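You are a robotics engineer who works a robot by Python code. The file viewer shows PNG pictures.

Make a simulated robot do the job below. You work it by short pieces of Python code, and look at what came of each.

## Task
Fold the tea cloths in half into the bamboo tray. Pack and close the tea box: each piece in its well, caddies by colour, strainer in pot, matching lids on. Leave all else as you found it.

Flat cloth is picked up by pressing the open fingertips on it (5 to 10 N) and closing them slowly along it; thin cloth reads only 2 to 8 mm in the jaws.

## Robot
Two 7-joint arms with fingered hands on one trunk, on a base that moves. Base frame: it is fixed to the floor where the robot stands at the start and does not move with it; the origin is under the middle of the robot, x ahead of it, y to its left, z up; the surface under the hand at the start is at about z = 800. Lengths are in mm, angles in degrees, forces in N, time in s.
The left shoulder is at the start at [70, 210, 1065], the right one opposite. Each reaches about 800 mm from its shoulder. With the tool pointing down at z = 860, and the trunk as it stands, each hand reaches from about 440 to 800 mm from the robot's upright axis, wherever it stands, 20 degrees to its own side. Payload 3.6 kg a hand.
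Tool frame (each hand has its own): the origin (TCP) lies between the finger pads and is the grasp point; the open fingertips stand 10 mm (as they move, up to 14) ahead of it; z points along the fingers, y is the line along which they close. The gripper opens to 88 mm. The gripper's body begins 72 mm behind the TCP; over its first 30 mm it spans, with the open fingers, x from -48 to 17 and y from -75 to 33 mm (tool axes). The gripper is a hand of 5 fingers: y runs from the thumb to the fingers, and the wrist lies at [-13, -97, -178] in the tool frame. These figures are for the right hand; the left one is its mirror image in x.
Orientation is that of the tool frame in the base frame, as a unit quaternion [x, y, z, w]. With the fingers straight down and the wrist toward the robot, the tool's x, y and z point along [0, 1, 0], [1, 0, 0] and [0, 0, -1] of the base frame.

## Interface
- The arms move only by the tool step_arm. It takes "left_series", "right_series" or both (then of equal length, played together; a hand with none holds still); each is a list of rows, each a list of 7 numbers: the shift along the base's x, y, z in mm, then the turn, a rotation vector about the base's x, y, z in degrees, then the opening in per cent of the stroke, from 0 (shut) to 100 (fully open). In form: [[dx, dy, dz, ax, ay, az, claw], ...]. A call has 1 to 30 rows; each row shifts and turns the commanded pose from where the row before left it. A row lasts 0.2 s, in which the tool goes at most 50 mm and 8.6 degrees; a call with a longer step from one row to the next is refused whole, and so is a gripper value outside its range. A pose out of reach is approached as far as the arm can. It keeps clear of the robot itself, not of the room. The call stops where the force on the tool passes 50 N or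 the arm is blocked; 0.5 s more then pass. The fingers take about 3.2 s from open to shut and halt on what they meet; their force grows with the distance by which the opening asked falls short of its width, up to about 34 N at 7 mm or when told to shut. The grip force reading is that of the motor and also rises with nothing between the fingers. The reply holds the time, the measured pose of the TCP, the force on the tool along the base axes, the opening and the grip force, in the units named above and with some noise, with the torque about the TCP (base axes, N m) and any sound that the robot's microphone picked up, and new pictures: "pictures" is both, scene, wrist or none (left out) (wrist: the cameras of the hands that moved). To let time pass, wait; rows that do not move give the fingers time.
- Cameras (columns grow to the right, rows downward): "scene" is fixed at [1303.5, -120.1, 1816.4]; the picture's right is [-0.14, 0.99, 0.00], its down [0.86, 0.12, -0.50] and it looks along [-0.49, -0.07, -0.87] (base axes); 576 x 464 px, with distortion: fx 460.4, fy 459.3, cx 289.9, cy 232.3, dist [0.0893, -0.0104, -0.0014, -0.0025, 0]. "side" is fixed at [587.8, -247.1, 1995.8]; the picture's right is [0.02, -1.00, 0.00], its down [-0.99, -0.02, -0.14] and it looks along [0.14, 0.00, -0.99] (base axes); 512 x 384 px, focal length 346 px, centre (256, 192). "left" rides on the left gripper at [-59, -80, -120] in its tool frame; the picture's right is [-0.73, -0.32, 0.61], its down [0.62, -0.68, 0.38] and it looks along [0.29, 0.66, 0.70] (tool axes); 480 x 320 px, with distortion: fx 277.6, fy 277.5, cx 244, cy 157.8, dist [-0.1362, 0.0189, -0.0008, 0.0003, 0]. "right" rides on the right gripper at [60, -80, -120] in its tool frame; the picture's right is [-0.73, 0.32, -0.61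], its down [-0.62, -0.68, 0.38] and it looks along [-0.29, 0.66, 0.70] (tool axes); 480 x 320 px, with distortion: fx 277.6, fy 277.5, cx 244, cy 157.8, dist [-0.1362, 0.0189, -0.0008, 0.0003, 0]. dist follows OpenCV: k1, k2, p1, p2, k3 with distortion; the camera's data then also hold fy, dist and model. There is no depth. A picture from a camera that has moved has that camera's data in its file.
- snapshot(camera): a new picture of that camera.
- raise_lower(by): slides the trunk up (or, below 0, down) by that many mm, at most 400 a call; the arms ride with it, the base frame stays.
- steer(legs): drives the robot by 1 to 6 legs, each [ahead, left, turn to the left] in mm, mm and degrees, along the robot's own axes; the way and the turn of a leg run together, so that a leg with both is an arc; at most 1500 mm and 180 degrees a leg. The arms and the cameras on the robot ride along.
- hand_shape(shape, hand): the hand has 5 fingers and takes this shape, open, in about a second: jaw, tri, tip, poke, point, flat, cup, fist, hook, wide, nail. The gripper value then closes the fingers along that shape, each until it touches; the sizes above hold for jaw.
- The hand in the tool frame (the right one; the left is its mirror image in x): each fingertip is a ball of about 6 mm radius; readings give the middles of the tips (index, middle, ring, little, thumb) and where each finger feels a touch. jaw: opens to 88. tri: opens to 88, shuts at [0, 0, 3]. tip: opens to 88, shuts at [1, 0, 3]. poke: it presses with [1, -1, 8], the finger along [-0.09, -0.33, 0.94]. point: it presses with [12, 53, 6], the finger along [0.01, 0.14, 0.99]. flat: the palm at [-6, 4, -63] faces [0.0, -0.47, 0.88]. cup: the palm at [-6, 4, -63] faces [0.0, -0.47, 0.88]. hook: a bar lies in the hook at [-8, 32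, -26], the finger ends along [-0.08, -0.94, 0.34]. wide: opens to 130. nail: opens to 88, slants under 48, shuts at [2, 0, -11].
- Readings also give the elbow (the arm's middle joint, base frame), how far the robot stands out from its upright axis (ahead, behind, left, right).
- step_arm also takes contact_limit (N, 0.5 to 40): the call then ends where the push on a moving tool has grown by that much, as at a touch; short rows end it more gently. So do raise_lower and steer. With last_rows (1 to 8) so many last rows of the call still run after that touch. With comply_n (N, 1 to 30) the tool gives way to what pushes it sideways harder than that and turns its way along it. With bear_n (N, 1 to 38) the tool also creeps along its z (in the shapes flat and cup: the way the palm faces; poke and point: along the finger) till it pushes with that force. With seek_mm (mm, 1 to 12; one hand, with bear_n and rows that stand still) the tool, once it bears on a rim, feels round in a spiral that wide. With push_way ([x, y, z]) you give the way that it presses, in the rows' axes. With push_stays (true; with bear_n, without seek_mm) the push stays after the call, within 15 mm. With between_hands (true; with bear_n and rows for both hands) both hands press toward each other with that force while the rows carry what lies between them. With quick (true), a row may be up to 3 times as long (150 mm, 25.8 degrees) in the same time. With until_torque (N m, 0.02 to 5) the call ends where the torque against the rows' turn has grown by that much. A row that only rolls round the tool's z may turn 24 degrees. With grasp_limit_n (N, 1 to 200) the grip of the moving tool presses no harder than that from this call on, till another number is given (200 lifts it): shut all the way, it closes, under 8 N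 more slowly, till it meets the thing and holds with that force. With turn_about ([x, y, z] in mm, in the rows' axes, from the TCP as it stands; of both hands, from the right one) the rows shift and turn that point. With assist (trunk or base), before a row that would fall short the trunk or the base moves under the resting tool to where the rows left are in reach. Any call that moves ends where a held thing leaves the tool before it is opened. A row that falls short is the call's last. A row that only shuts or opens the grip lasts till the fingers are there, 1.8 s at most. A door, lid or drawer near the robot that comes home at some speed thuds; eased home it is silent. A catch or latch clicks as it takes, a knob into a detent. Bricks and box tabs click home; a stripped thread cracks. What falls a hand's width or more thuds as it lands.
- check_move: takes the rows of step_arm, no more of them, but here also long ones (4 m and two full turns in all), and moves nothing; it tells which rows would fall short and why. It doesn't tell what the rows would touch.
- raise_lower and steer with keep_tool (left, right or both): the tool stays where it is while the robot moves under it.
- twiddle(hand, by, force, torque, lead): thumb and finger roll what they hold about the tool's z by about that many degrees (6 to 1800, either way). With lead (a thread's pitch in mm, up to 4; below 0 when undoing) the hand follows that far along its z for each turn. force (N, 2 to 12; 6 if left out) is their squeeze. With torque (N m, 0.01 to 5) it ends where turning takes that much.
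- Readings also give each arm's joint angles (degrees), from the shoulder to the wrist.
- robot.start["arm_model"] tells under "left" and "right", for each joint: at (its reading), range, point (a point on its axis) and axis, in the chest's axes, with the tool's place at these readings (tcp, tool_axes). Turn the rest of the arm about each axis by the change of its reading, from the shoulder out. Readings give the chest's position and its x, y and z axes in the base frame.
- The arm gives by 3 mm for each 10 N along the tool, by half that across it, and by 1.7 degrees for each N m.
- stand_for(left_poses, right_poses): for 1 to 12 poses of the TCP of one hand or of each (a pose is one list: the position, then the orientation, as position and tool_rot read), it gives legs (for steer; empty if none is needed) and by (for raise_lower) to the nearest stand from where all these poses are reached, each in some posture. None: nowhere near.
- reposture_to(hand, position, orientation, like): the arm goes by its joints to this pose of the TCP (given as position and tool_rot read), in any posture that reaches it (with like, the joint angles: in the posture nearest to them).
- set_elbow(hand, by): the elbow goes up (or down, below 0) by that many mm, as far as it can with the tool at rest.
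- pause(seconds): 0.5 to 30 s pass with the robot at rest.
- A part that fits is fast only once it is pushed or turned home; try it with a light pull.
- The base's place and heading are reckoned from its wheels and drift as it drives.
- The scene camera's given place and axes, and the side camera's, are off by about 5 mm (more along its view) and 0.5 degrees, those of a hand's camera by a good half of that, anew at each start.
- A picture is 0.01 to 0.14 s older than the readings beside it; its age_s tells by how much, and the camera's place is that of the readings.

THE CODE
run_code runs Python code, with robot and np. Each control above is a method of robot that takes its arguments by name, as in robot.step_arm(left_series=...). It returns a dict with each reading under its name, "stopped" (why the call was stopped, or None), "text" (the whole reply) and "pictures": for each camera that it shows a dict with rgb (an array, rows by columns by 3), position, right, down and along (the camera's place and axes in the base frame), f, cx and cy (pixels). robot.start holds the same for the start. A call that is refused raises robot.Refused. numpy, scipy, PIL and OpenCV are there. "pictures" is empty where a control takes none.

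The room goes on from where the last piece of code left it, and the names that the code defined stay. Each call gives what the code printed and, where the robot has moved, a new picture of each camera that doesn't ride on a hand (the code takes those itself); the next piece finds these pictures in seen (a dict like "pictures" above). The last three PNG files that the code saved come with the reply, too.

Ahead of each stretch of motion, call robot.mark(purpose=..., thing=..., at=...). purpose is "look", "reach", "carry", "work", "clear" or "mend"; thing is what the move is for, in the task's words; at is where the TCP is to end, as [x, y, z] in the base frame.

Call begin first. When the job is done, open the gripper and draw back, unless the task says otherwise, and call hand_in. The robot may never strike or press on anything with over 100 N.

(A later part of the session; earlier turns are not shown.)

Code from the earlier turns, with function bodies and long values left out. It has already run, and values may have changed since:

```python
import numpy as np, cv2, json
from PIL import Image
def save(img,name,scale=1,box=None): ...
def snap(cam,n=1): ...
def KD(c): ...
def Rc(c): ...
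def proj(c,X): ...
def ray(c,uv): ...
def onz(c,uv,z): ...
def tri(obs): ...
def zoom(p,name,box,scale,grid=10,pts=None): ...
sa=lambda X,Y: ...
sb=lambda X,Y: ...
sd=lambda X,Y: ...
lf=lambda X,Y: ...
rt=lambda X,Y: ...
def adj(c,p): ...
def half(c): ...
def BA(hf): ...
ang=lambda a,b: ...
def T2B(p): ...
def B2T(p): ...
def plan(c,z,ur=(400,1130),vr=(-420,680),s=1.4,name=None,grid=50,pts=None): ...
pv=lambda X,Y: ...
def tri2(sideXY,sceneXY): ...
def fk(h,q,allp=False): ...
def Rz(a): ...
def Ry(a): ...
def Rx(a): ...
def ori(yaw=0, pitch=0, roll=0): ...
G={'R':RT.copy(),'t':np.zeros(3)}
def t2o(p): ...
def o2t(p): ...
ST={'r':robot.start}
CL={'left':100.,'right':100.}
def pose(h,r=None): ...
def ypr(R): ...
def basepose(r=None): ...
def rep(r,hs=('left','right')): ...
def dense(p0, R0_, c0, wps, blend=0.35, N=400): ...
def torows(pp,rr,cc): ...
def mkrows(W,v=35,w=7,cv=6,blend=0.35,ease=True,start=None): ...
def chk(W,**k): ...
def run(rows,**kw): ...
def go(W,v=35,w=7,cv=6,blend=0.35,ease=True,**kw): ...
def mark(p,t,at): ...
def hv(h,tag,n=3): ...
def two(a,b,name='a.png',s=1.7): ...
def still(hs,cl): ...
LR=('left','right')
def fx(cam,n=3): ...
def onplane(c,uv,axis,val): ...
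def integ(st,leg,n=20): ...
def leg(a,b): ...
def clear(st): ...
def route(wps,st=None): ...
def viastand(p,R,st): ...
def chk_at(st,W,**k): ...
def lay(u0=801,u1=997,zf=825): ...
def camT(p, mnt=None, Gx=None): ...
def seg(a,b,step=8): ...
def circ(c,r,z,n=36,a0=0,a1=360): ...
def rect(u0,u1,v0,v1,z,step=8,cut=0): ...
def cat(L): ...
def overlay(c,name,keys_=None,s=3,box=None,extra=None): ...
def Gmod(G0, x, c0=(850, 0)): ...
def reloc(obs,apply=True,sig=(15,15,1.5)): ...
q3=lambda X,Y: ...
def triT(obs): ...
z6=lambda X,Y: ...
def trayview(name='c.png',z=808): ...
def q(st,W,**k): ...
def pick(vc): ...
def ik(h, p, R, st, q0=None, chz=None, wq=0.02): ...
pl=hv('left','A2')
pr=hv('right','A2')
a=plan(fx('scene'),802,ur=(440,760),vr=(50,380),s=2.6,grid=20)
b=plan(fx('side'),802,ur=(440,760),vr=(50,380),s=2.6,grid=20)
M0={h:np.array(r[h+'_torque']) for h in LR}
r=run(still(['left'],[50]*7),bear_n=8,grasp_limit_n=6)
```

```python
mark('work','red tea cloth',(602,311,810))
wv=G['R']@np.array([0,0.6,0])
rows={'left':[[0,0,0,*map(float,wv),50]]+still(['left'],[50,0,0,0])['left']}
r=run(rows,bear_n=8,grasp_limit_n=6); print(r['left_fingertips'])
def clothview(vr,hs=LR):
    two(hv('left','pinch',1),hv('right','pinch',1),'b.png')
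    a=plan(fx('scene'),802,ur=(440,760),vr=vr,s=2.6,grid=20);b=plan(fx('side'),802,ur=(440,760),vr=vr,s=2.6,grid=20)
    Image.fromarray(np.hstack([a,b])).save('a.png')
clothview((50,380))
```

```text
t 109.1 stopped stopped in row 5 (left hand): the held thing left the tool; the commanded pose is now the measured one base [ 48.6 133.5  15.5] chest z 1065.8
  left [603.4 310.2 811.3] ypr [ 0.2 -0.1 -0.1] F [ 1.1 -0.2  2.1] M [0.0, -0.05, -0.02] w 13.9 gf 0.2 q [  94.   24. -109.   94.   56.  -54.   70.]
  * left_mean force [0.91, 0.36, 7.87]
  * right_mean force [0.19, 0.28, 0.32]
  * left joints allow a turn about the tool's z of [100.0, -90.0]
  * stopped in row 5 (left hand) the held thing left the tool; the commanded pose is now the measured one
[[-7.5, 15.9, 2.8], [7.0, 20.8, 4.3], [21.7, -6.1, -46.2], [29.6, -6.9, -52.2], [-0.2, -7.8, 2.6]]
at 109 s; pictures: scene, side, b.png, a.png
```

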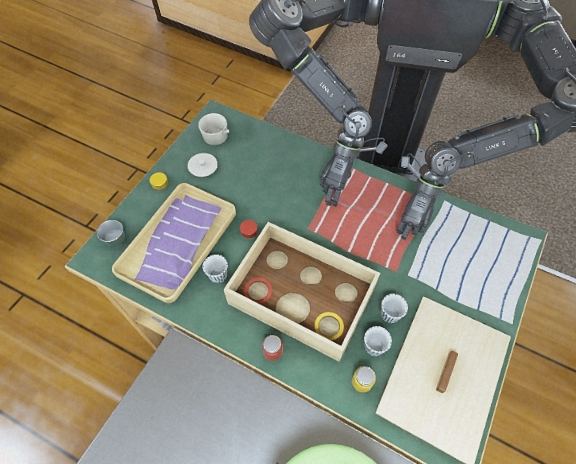

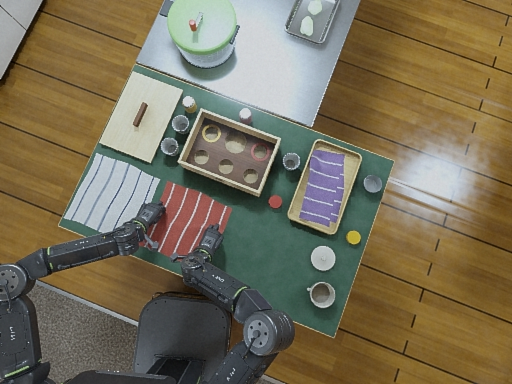

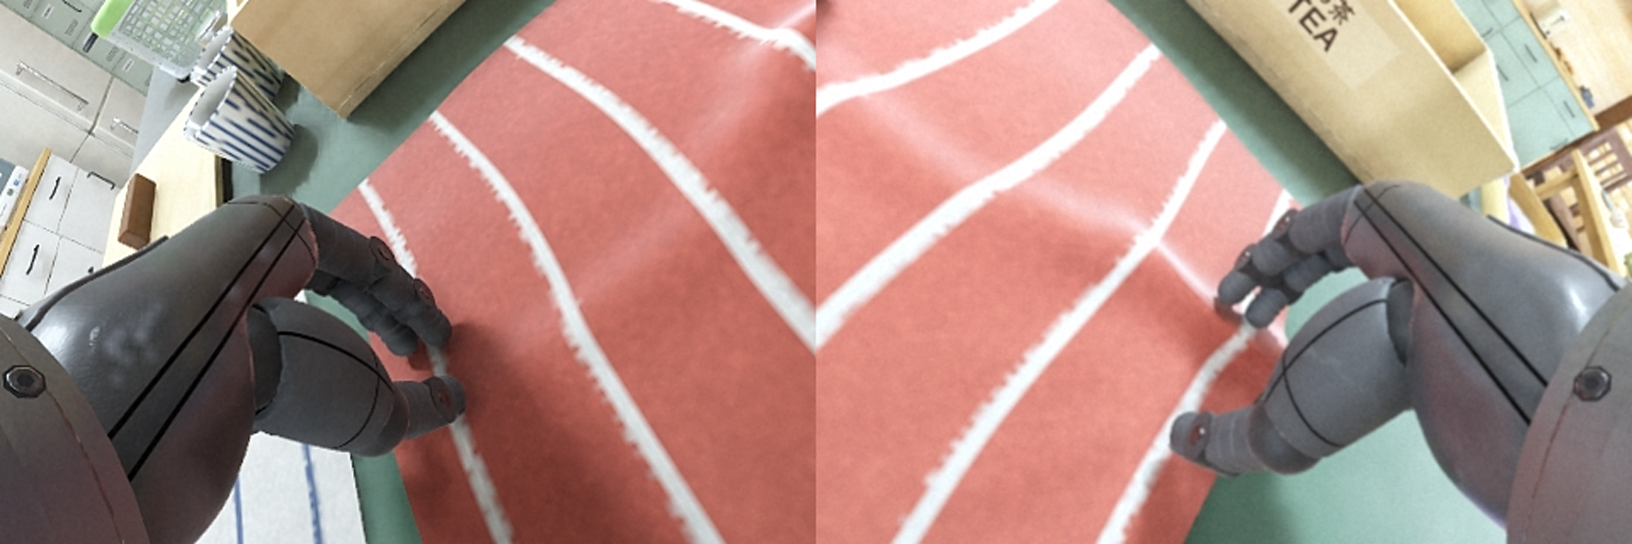

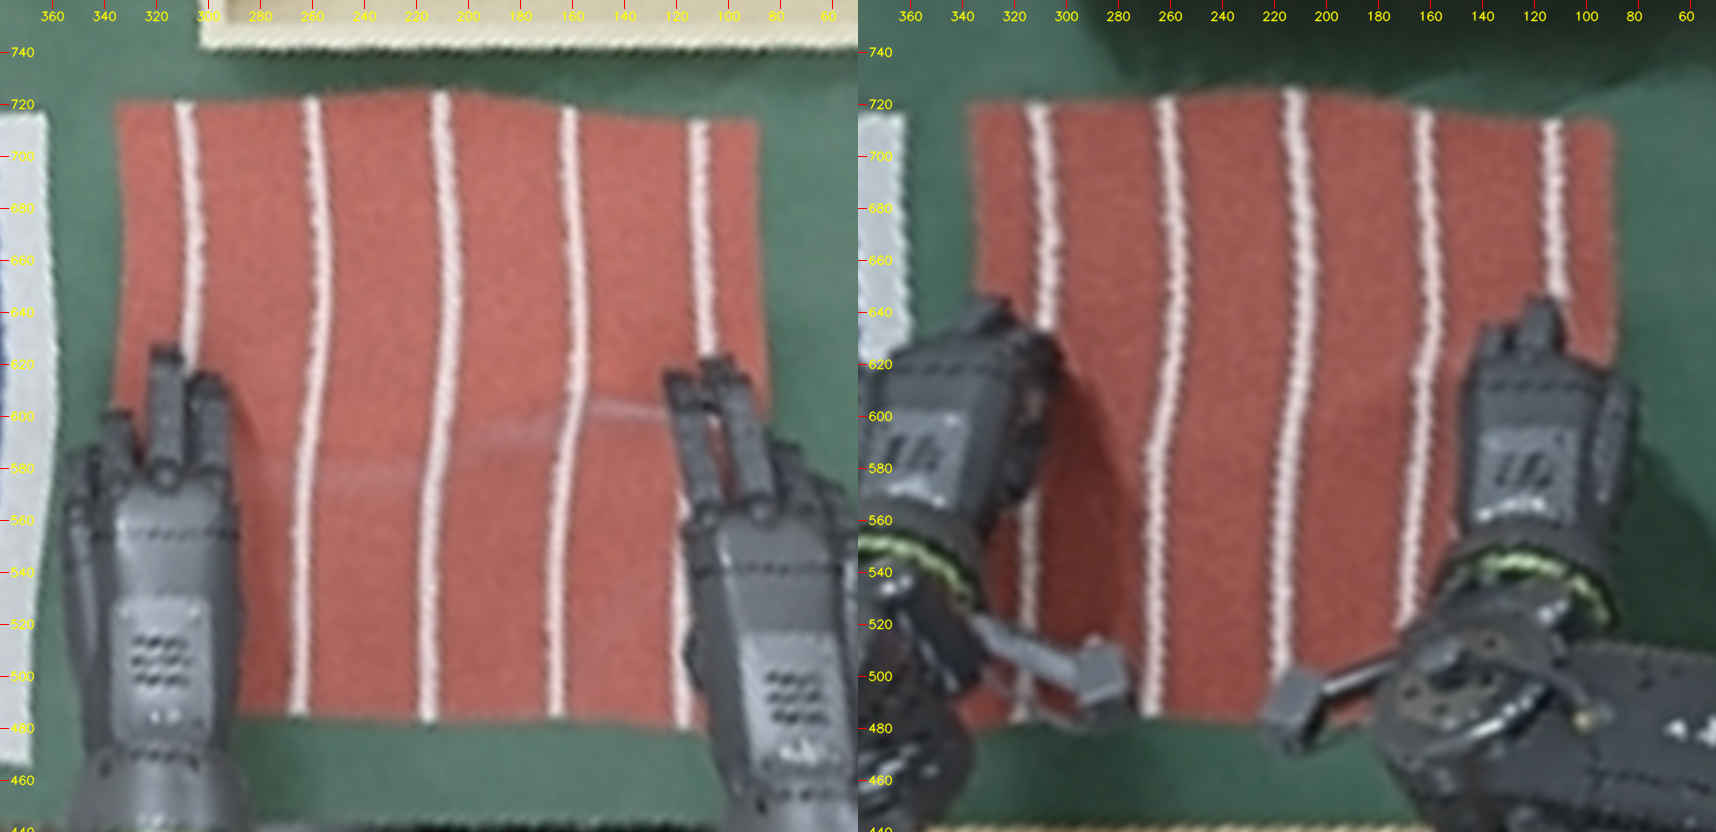

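```python
mark('mend','red tea cloth',(602,311,811))
CL['left']=10
r=go({'left':[((602,311,822),ori(0,0.3),30),((602,312,822),None,92),((602,312,813),None,92)]},v=8,cv=6,blend=0,grasp_limit_n=14)
M0={h:np.array(r[h+'_torque']) for h in LR};print(r['left_fingertips'])
r=run(still(['left'],[92]*7),bear_n=9)
for h in ['left']: print(h,(np.array(r[h+'_torque'])-M0[h])@G['R'],r[h+'_fingertips'])
clothview((50,380))
```

```text
t 115.2 stopped None base [ 48.6 133.5  15.5] chest z 1065.9
  left [601.2 312.1 812.3] ypr [0.2 0.1 0.1] F [ 0.1 -0.7  0.7] M [0.12, 0.01, 0.06] w 80.1 gf 0.0 q [  94.   25. -108.   95.   56.  -54.   70.]
  * left joints allow a turn about the tool's z of [100.0, -90.0]
[[-6.8, 47.2, 3.3], [7.1, 45.6, 3.4], [21.7, -6.1, -46.2], [29.6, -6.9, -52.2], [0.5, -46.6, 2.2]]
t 116.9 stopped None base [ 48.6 133.5  15.5] chest z 1065.9
  left [601.1 311.6 810. ] ypr [0.2 0.8 0.1] F [-2.2  0.6  9.3] M [-0.07, -0.37, -0.01] w 79.7 gf 0.1 q [  93.   25. -108.   94.   54.  -54.   70.]
  * left_mean force [-0.95, 0.66, 7.28]
  * right_mean force [0.19, -0.15, 0.32]
  * left joints allow a turn about the tool's z of [100.0, -90.0]
left [-0.04753736 -0.42218503 -0.07      ] [[-6.9, 45.9, 2.9], [7.1, 45.6, 3.4], [21.7, -6.1, -46.2], [29.6, -6.9, -52.2], [0.5, -46.6, 2.2]]
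at 117 s; pictures: scene, side, b.png, a.png
```

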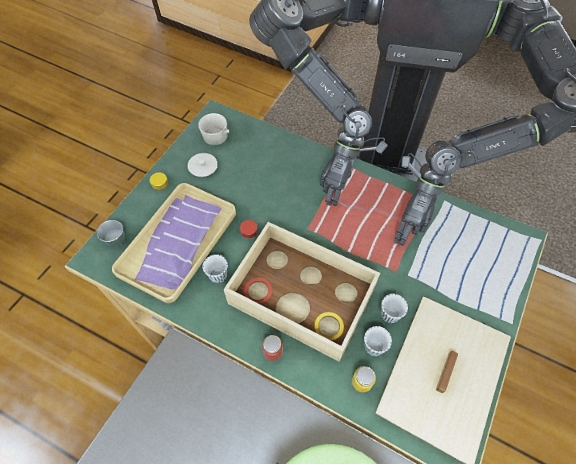

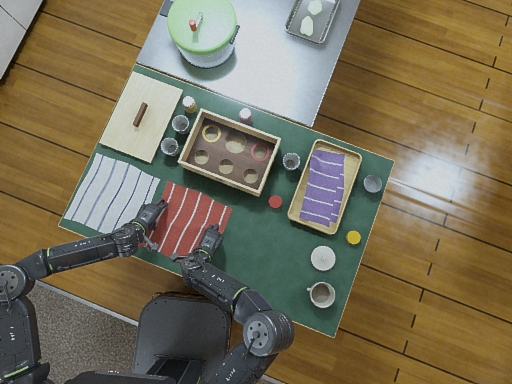

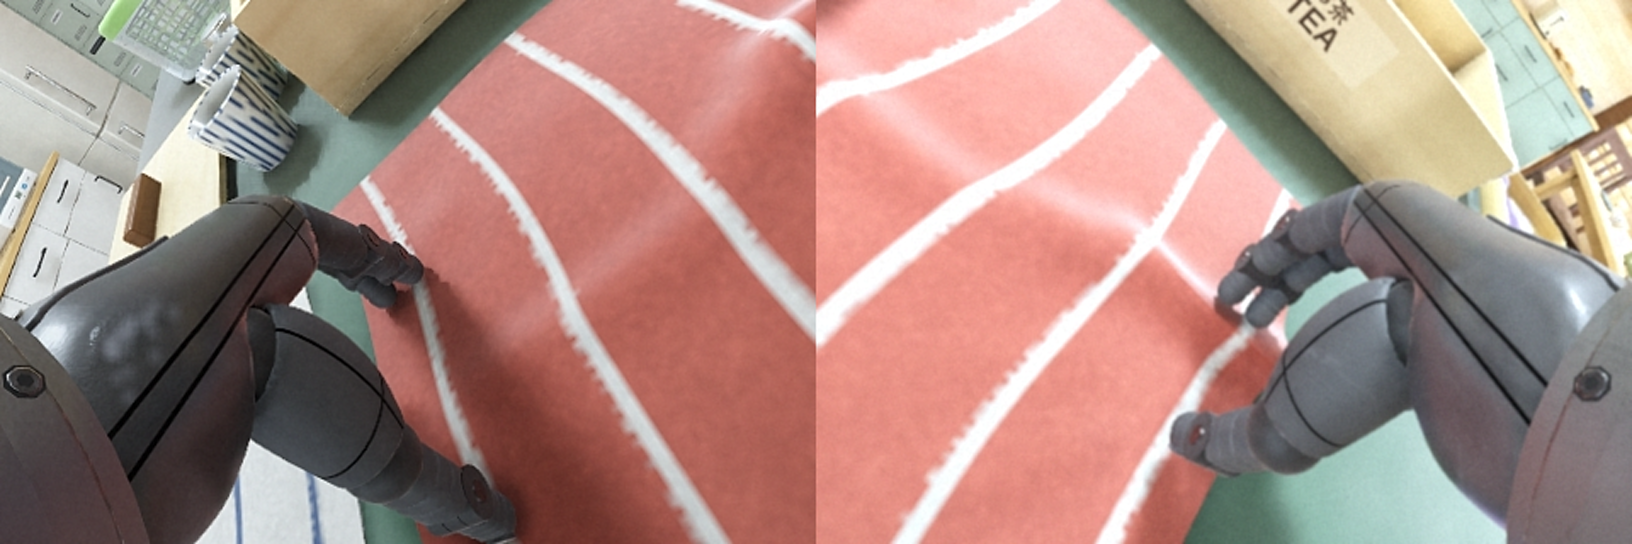

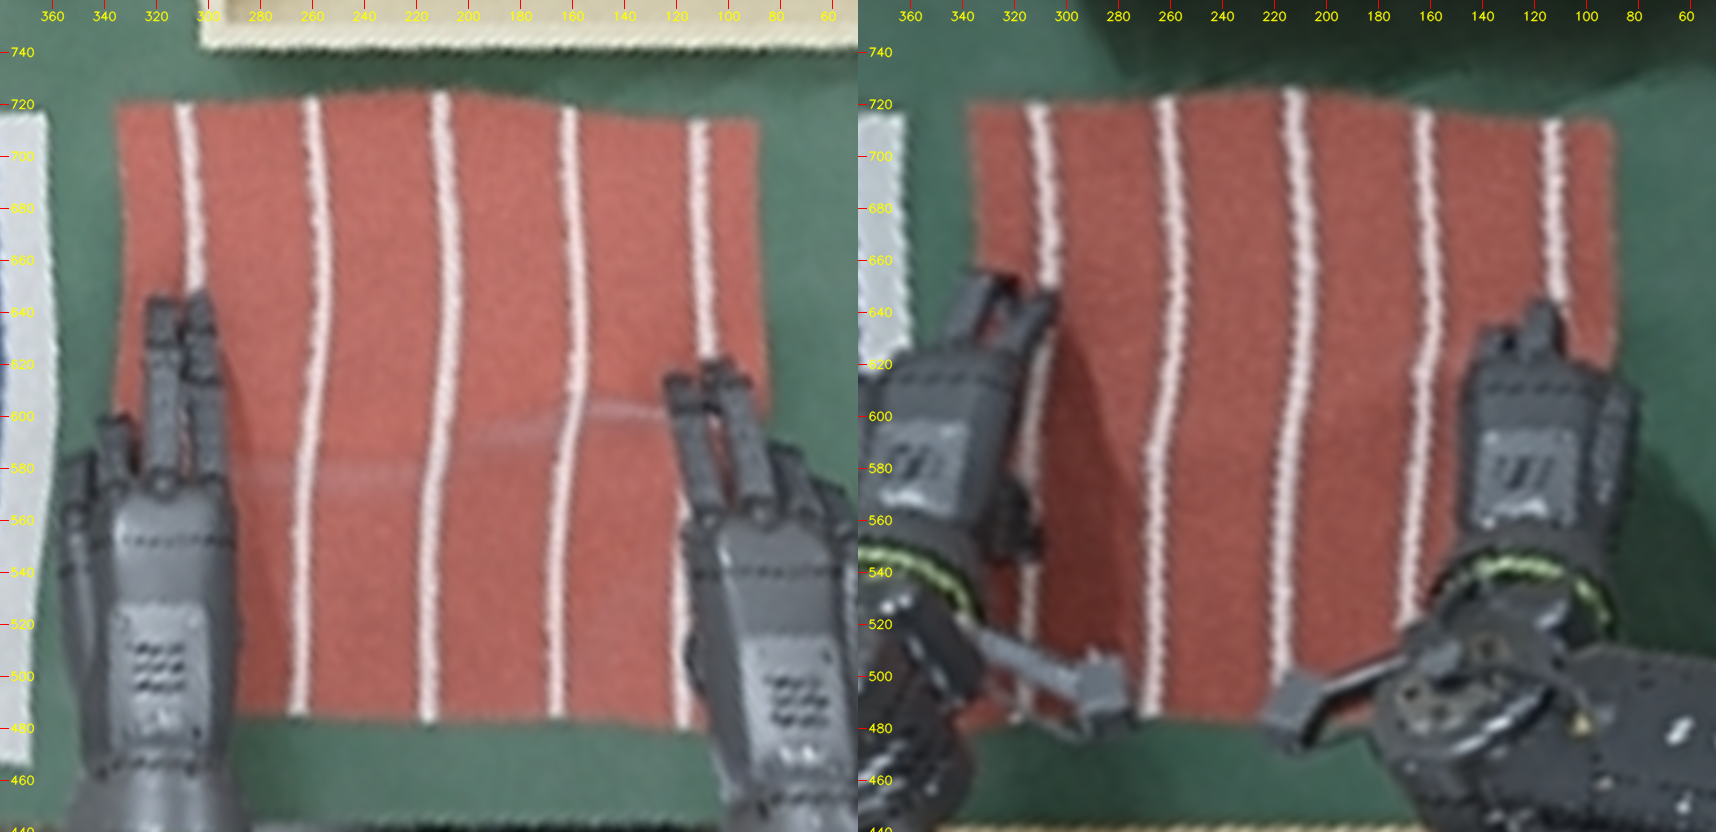

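```python
mark('work','red tea cloth',(602,311,810))
def tilt(h,dp,cl):
    wv=G['R']@np.array([0,-dp,0]); return [0,0,0,*map(float,wv),float(cl)]
def bal(h,r):
    M=(np.array(r[h+'_torque'])-M0[h])@G['R'];F=r[h+'_contact_force'][2];t=np.array(r[h+'_fingertips'])
    print('   ',h,'Mv',M[1].round(2),'F',F,'du',round(-M[1]/max(F,1)*1000),'tips y',t[[0,1,4],1],'z',t[[0,1,4],2]); return M[1],F
r=run({'left':[tilt('left',1.0,92)]+still(['left'],[92]*2)['left']},bear_n=9); m,F=bal('left',r)
if abs(m)<0.2:
    r=run(still(['left'],[87,82,77,72,72]),bear_n=9); bal('left',r)
clothview((50,380))
```

```text
t 118.2 stopped None base [ 48.6 133.5  15.5] chest z 1066.0
  left [600.8 311.9 809.9] ypr [0.2 1.4 0.2] F [-3.5  0.8 10.7] M [-0.01, -0.23, 0.02] w 77.5 gf 0.1 q [  93.   25. -108.   95.   53.  -54.   71.]
  * left_mean force [-2.62, 1.63, 9.38]
  * right_mean force [0.18, -0.03, 0.26]
  * left joints allow a turn about the tool's z of [100.0, -90.0]
    left Mv -0.27 F 10.7 du 25 tips y [ 45.9  45.7 -46.3] z [2.9 3.8 1.8]
at 118 s; pictures: scene, side, b.png, a.png
```

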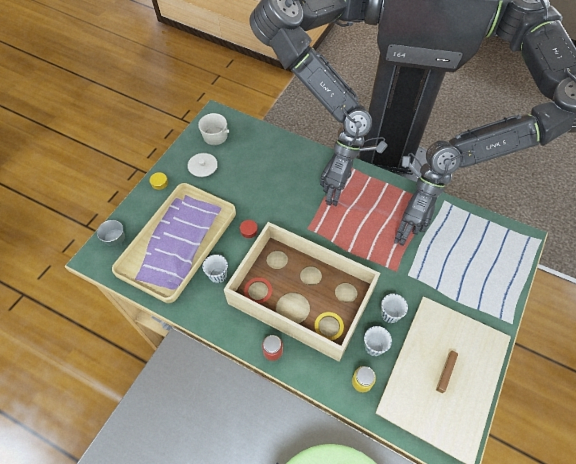

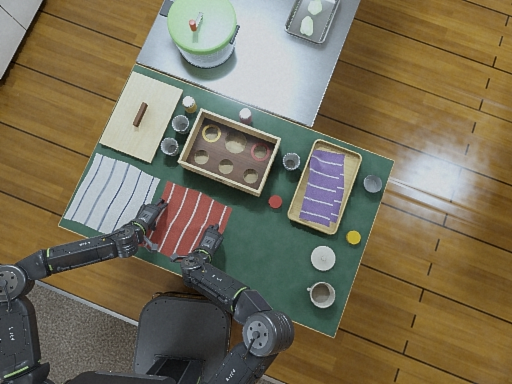

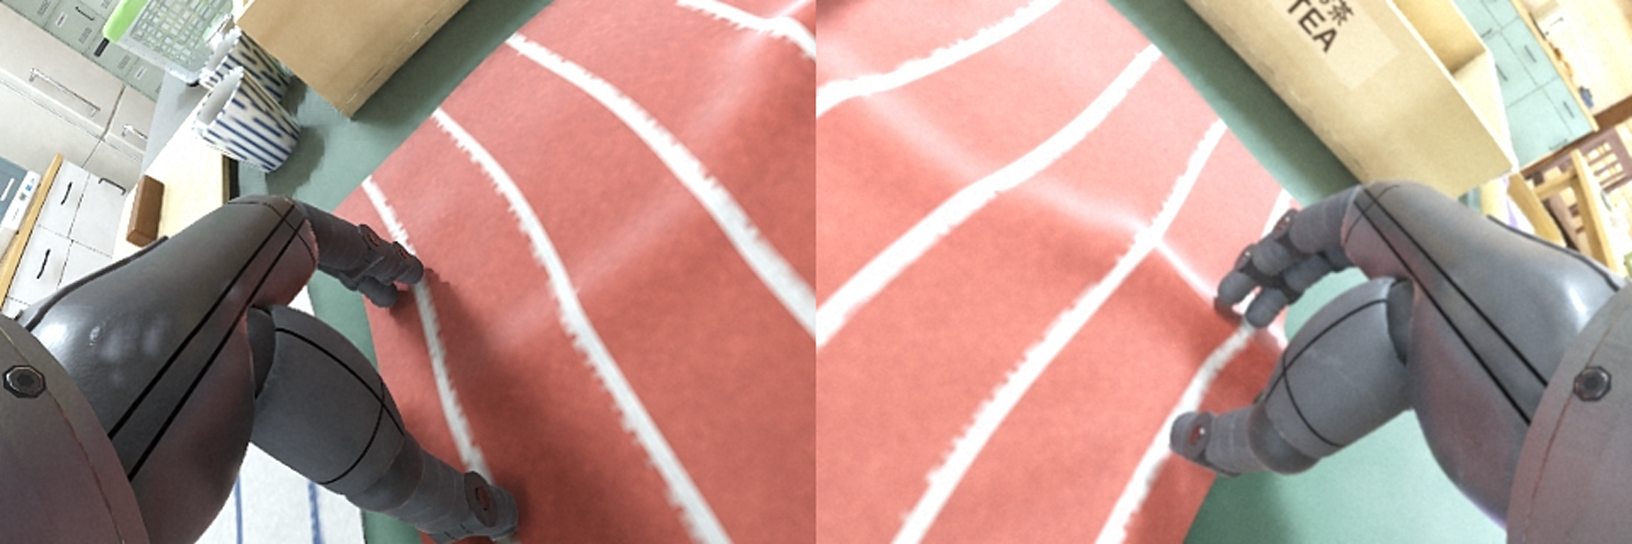

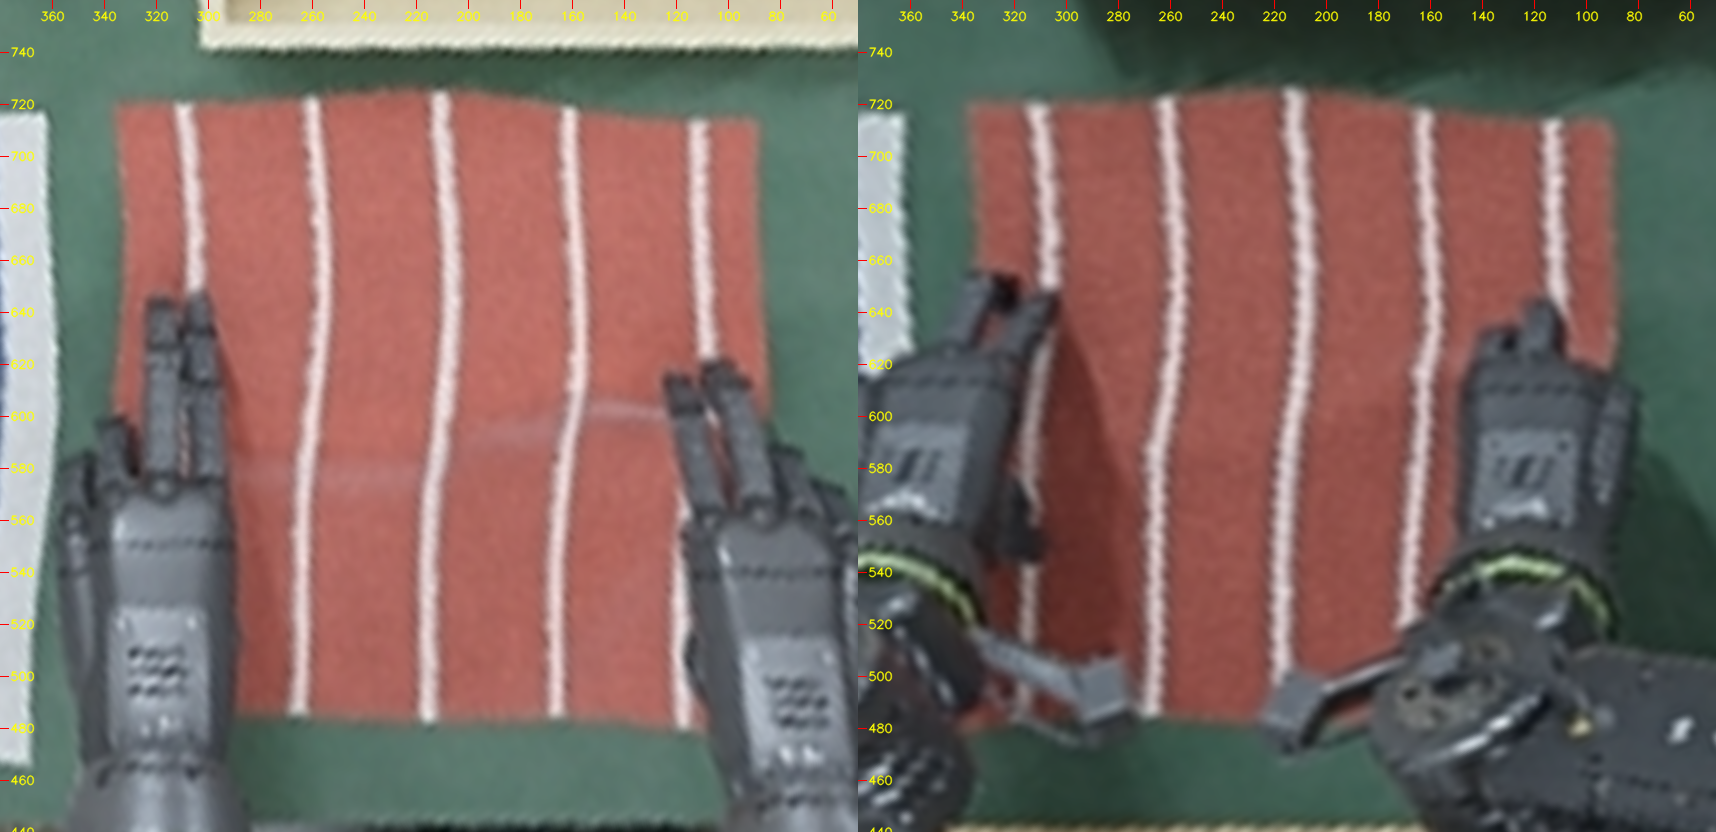

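```python
r=run({'left':[tilt('left',0.5,92),tilt('left',0,87),tilt('left',-0.1,82),tilt('left',-0.1,77),tilt('left',-0.1,72),tilt('left',0,72)]},bear_n=9); bal('left',r)
clothview((50,380))
```

```text
t 120.0 stopped None base [ 48.5 133.4  15.5] chest z 1065.9
  left [599.  311.1 810.9] ypr [ 0.2  0.9 -0.2] F [-7.5 -0.6 10.6] M [0.21, 0.39, 0.05] w 48.6 gf 0.1 q [  93.   25. -108.   95.   54.  -54.   71.]
  * left joints allow a turn about the tool's z of [100.0, -90.0]
    left Mv 0.39 F 10.6 du -37 tips y [ 27.   29.5 -32. ] z [3.8 1.6 3.7]
at 121 s; pictures: scene, side, b.png, a.png
```

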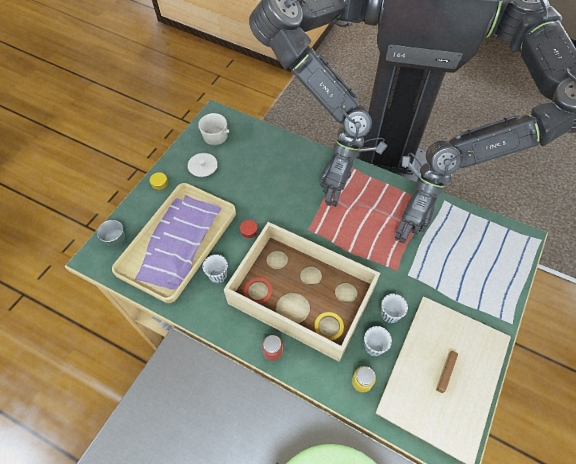

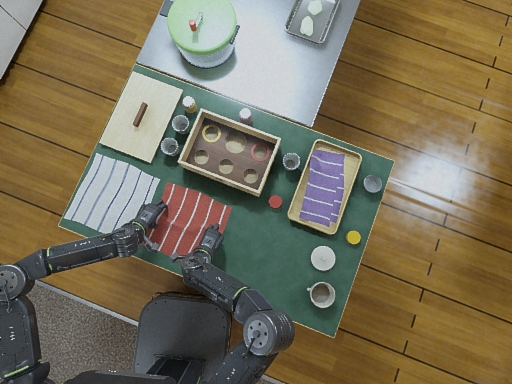

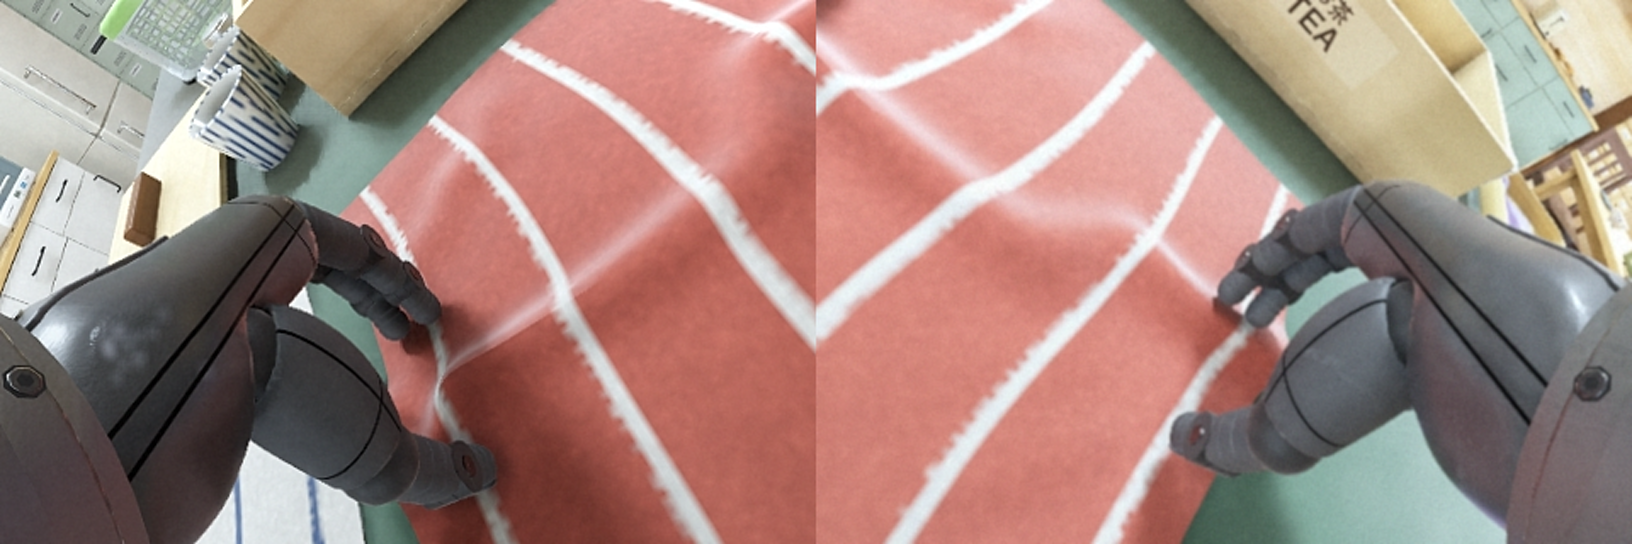

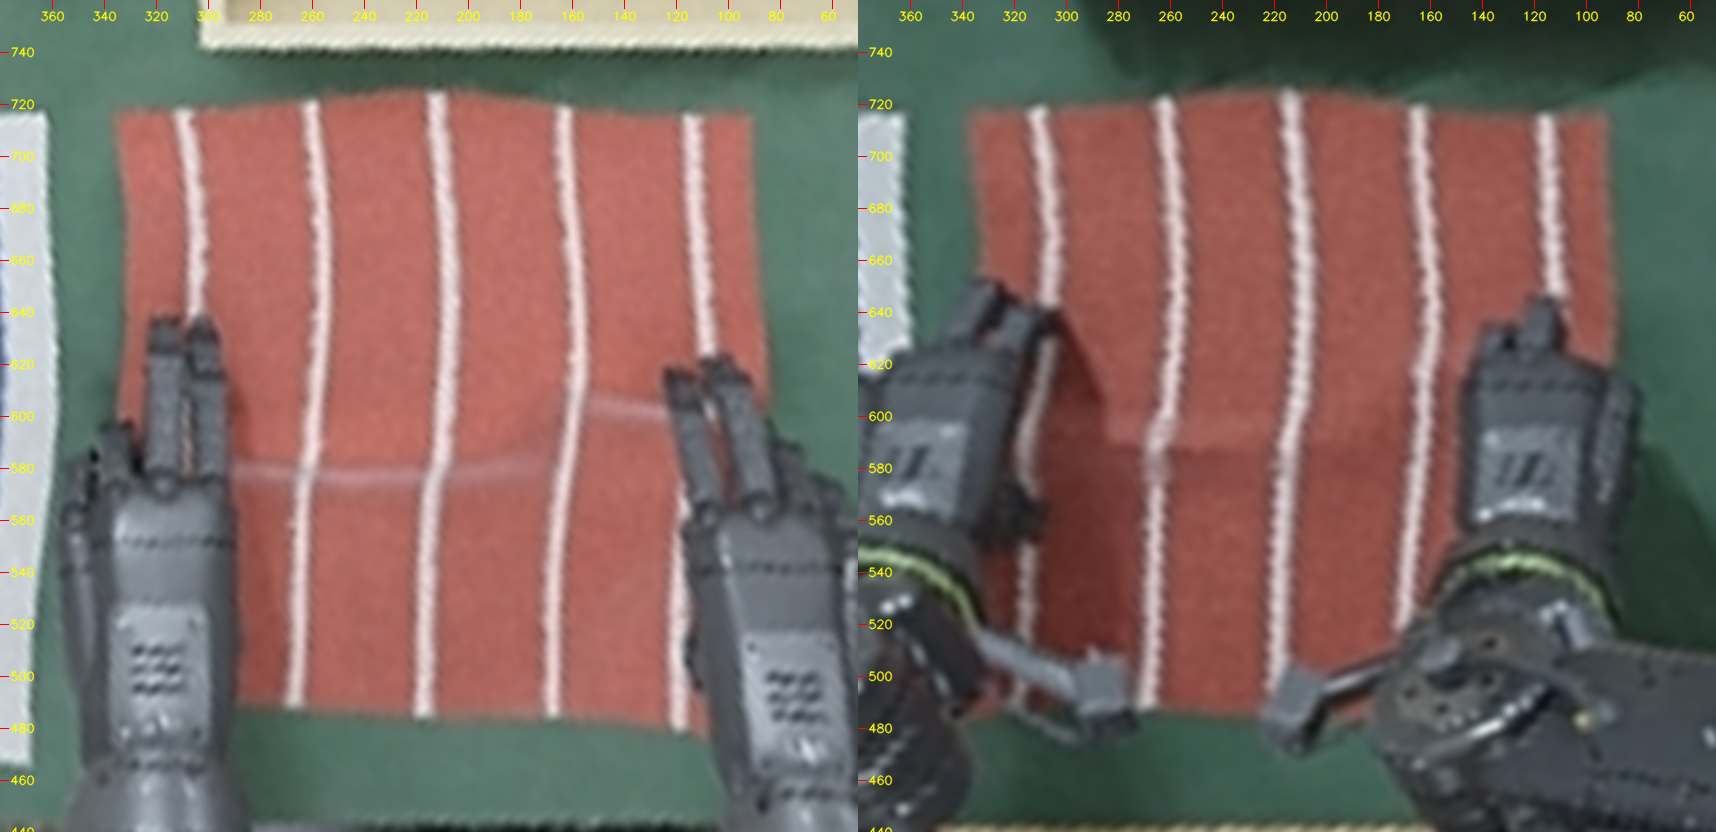

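```python
r=run({'left':[tilt('left',-1.3,55),tilt('left',0,0),tilt('left',0,0),tilt('left',0,0)]},bear_n=7); bal('left',r); print(r['left_fingertips'])
clothview((50,380))
```

```text
t 123.4 stopped None base [ 48.6 133.5  15.5] chest z 1065.9
  left [601.6 311.2 809.5] ypr [-0.2  0.2  0. ] F [ 1.  -1.9  5.8] M [0.04, -0.05, 0.01] w 17.2 gf 14.0 q [  93.   25. -108.   94.   55.  -54.   69.]
  * left_mean force [1.52, -1.81, 5.25]
  * right_mean force [0.35, -0.57, -0.26]
  * left joints allow a turn about the tool's z of [100.0, -90.0]
    left Mv -0.08 F 5.8 du 14 tips y [ 8.3 14.5 -3.6] z [ 1.7  1.5 -1. ]
[[-6.9, 8.3, 1.7], [8.2, 14.5, 1.5], [20.9, -4.3, -54.0], [30.5, -6.1, -58.2], [-1.1, -3.6, -1.0]]
at 124 s; pictures: scene, side, b.png, a.png
```

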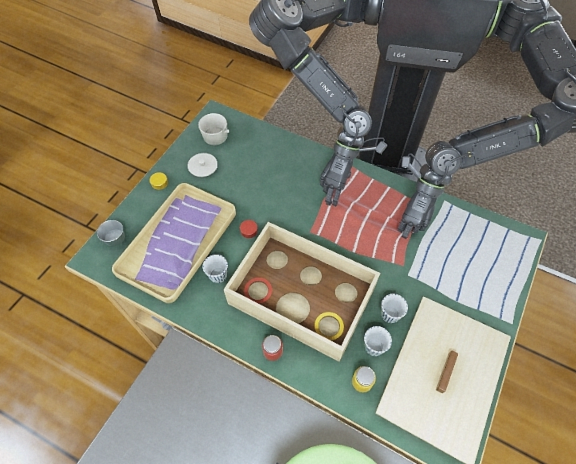

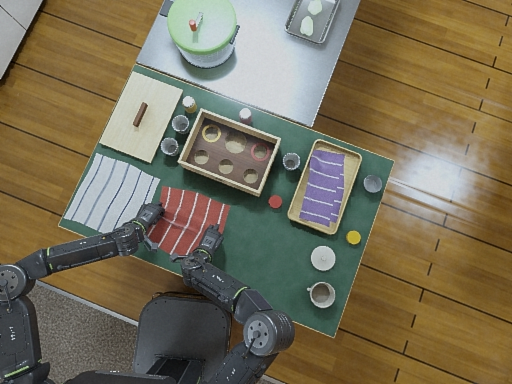

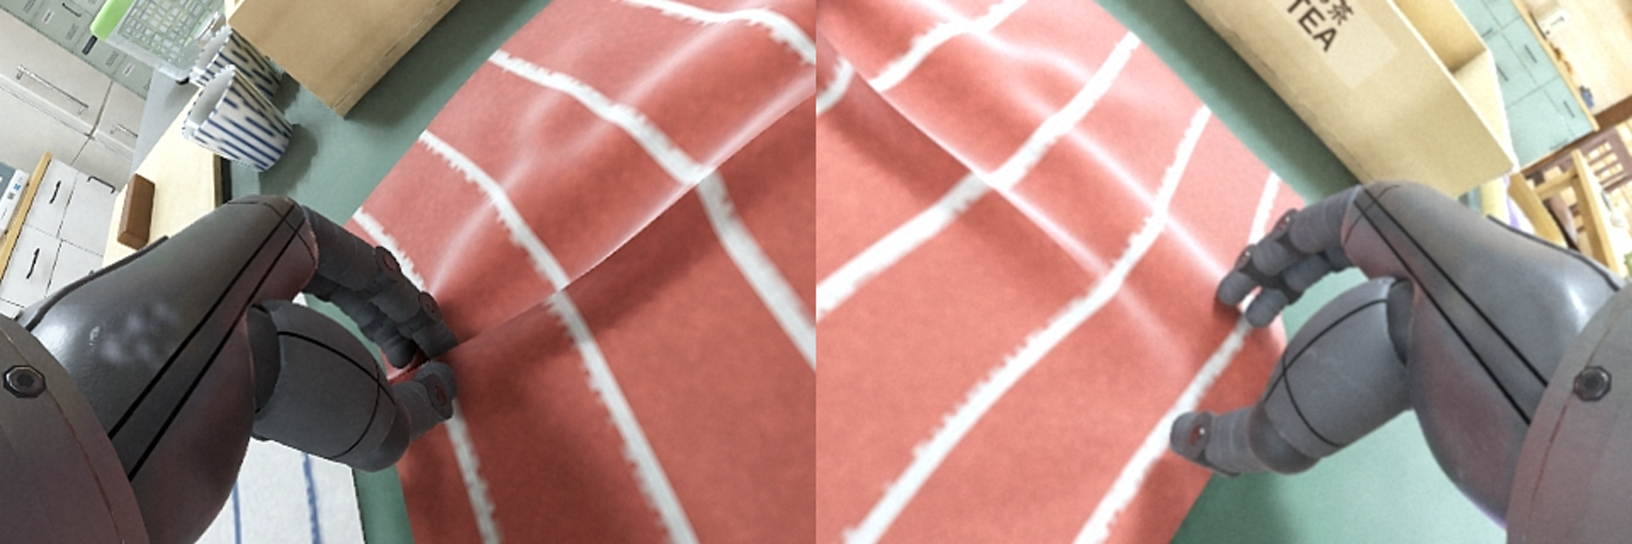

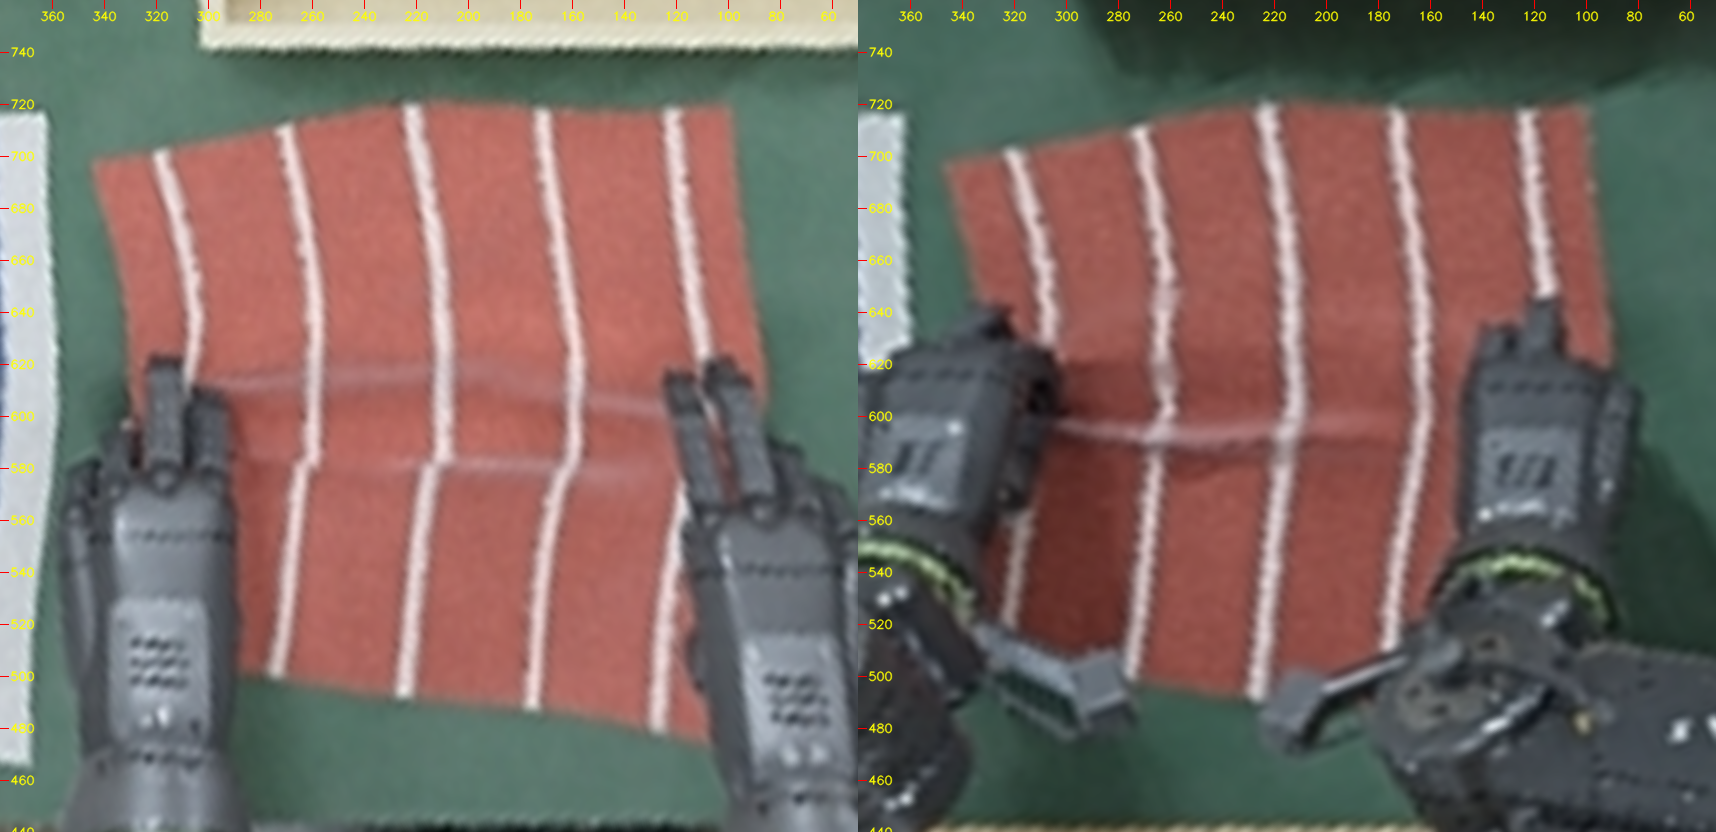

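```python
mark('reach','red tea cloth',(599,113,810))
r=go({'right':[((599,113,820),ori(0,0.8),70),((599,113,813),None,70)]},v=7,blend=0)
M0['right']=np.array(r['right_torque'])
r=run(still(['right'],[70]*6),bear_n=8); m,F=bal('right',r)
```

```text
t 125.6 stopped None base [ 48.6 133.5  15.5] chest z 1065.9
  right [598.6 113.3 812.5] ypr [-0.1  0.7 -0.2] F [-0.3 -0.6  0.9] M [0.07, 0.0, 0.05] w 61.4 gf 0.0 q [-65. 147.  44. 116.  53. -60. 112.]
  * right joints allow a turn about the tool's z of [0.0, -50.0]
t 127.4 stopped None base [ 48.6 133.5  15.5] chest z 1066.0
  right [599.  113.2 810.3] ypr [-0.1  0.9 -0.2] F [ 2.9 -0.9  9. ] M [0.1, 0.26, 0.03] w 62.6 gf 0.0 q [-65. 147.  44. 115.  53. -60. 112.]
  * left_mean force [-0.21, -1.68, 7.53]
  * right_mean force [1.17, -1.75, 6.0]
  * right joints allow a turn about the tool's z of [0.0, -50.0]
    right Mv 0.25 F 9.0 du -28 tips y [ 37.   36.5 -37.4] z [3.6 4.5 2.9]
at 127 s; pictures: scene, side
```

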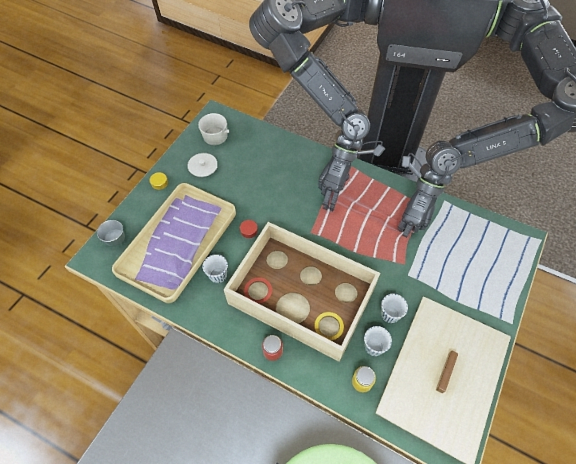

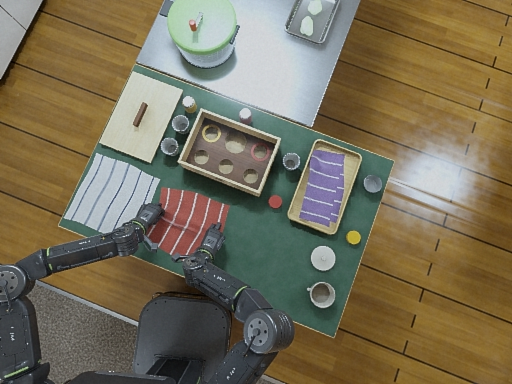

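```python
mark('work','red tea cloth',(599,113,810))
r=run({'right':[tilt('right',-0.8,70),tilt('right',0,70),tilt('right',0,0),tilt('right',0,0),tilt('right',0,0)]},bear_n=7,grasp_limit_n=14); bal('right',r); print(r['right_fingertips'])
clothview((50,380))
```

```text
t 129.1 stopped None base [ 48.6 133.5  15.5] chest z 1066.0
  right [600.3 113.5 809.1] ypr [-0.2  0.2  0.1] F [3.8 0.  7.1] M [0.06, -0.07, 0.05] w 16.8 gf 13.9 q [-66. 147.  44. 115.  53. -60. 112.]
  * left_mean force [-1.44, -2.09, 8.11]
  * right_mean force [1.9, -0.4, 5.23]
  * right joints allow a turn about the tool's z of [0.0, -50.0]
    right Mv -0.07 F 7.1 du 10 tips y [13.2 10.6 -3.4] z [ 1.9  1.3 -0.7]
[[7.5, 13.2, 1.9], [-7.7, 10.6, 1.3], [-21.1, -4.8, -54.5], [-30.6, -6.3, -59.3], [0.7, -3.4, -0.7]]
at 129 s; pictures: scene, side, b.png, a.png
```

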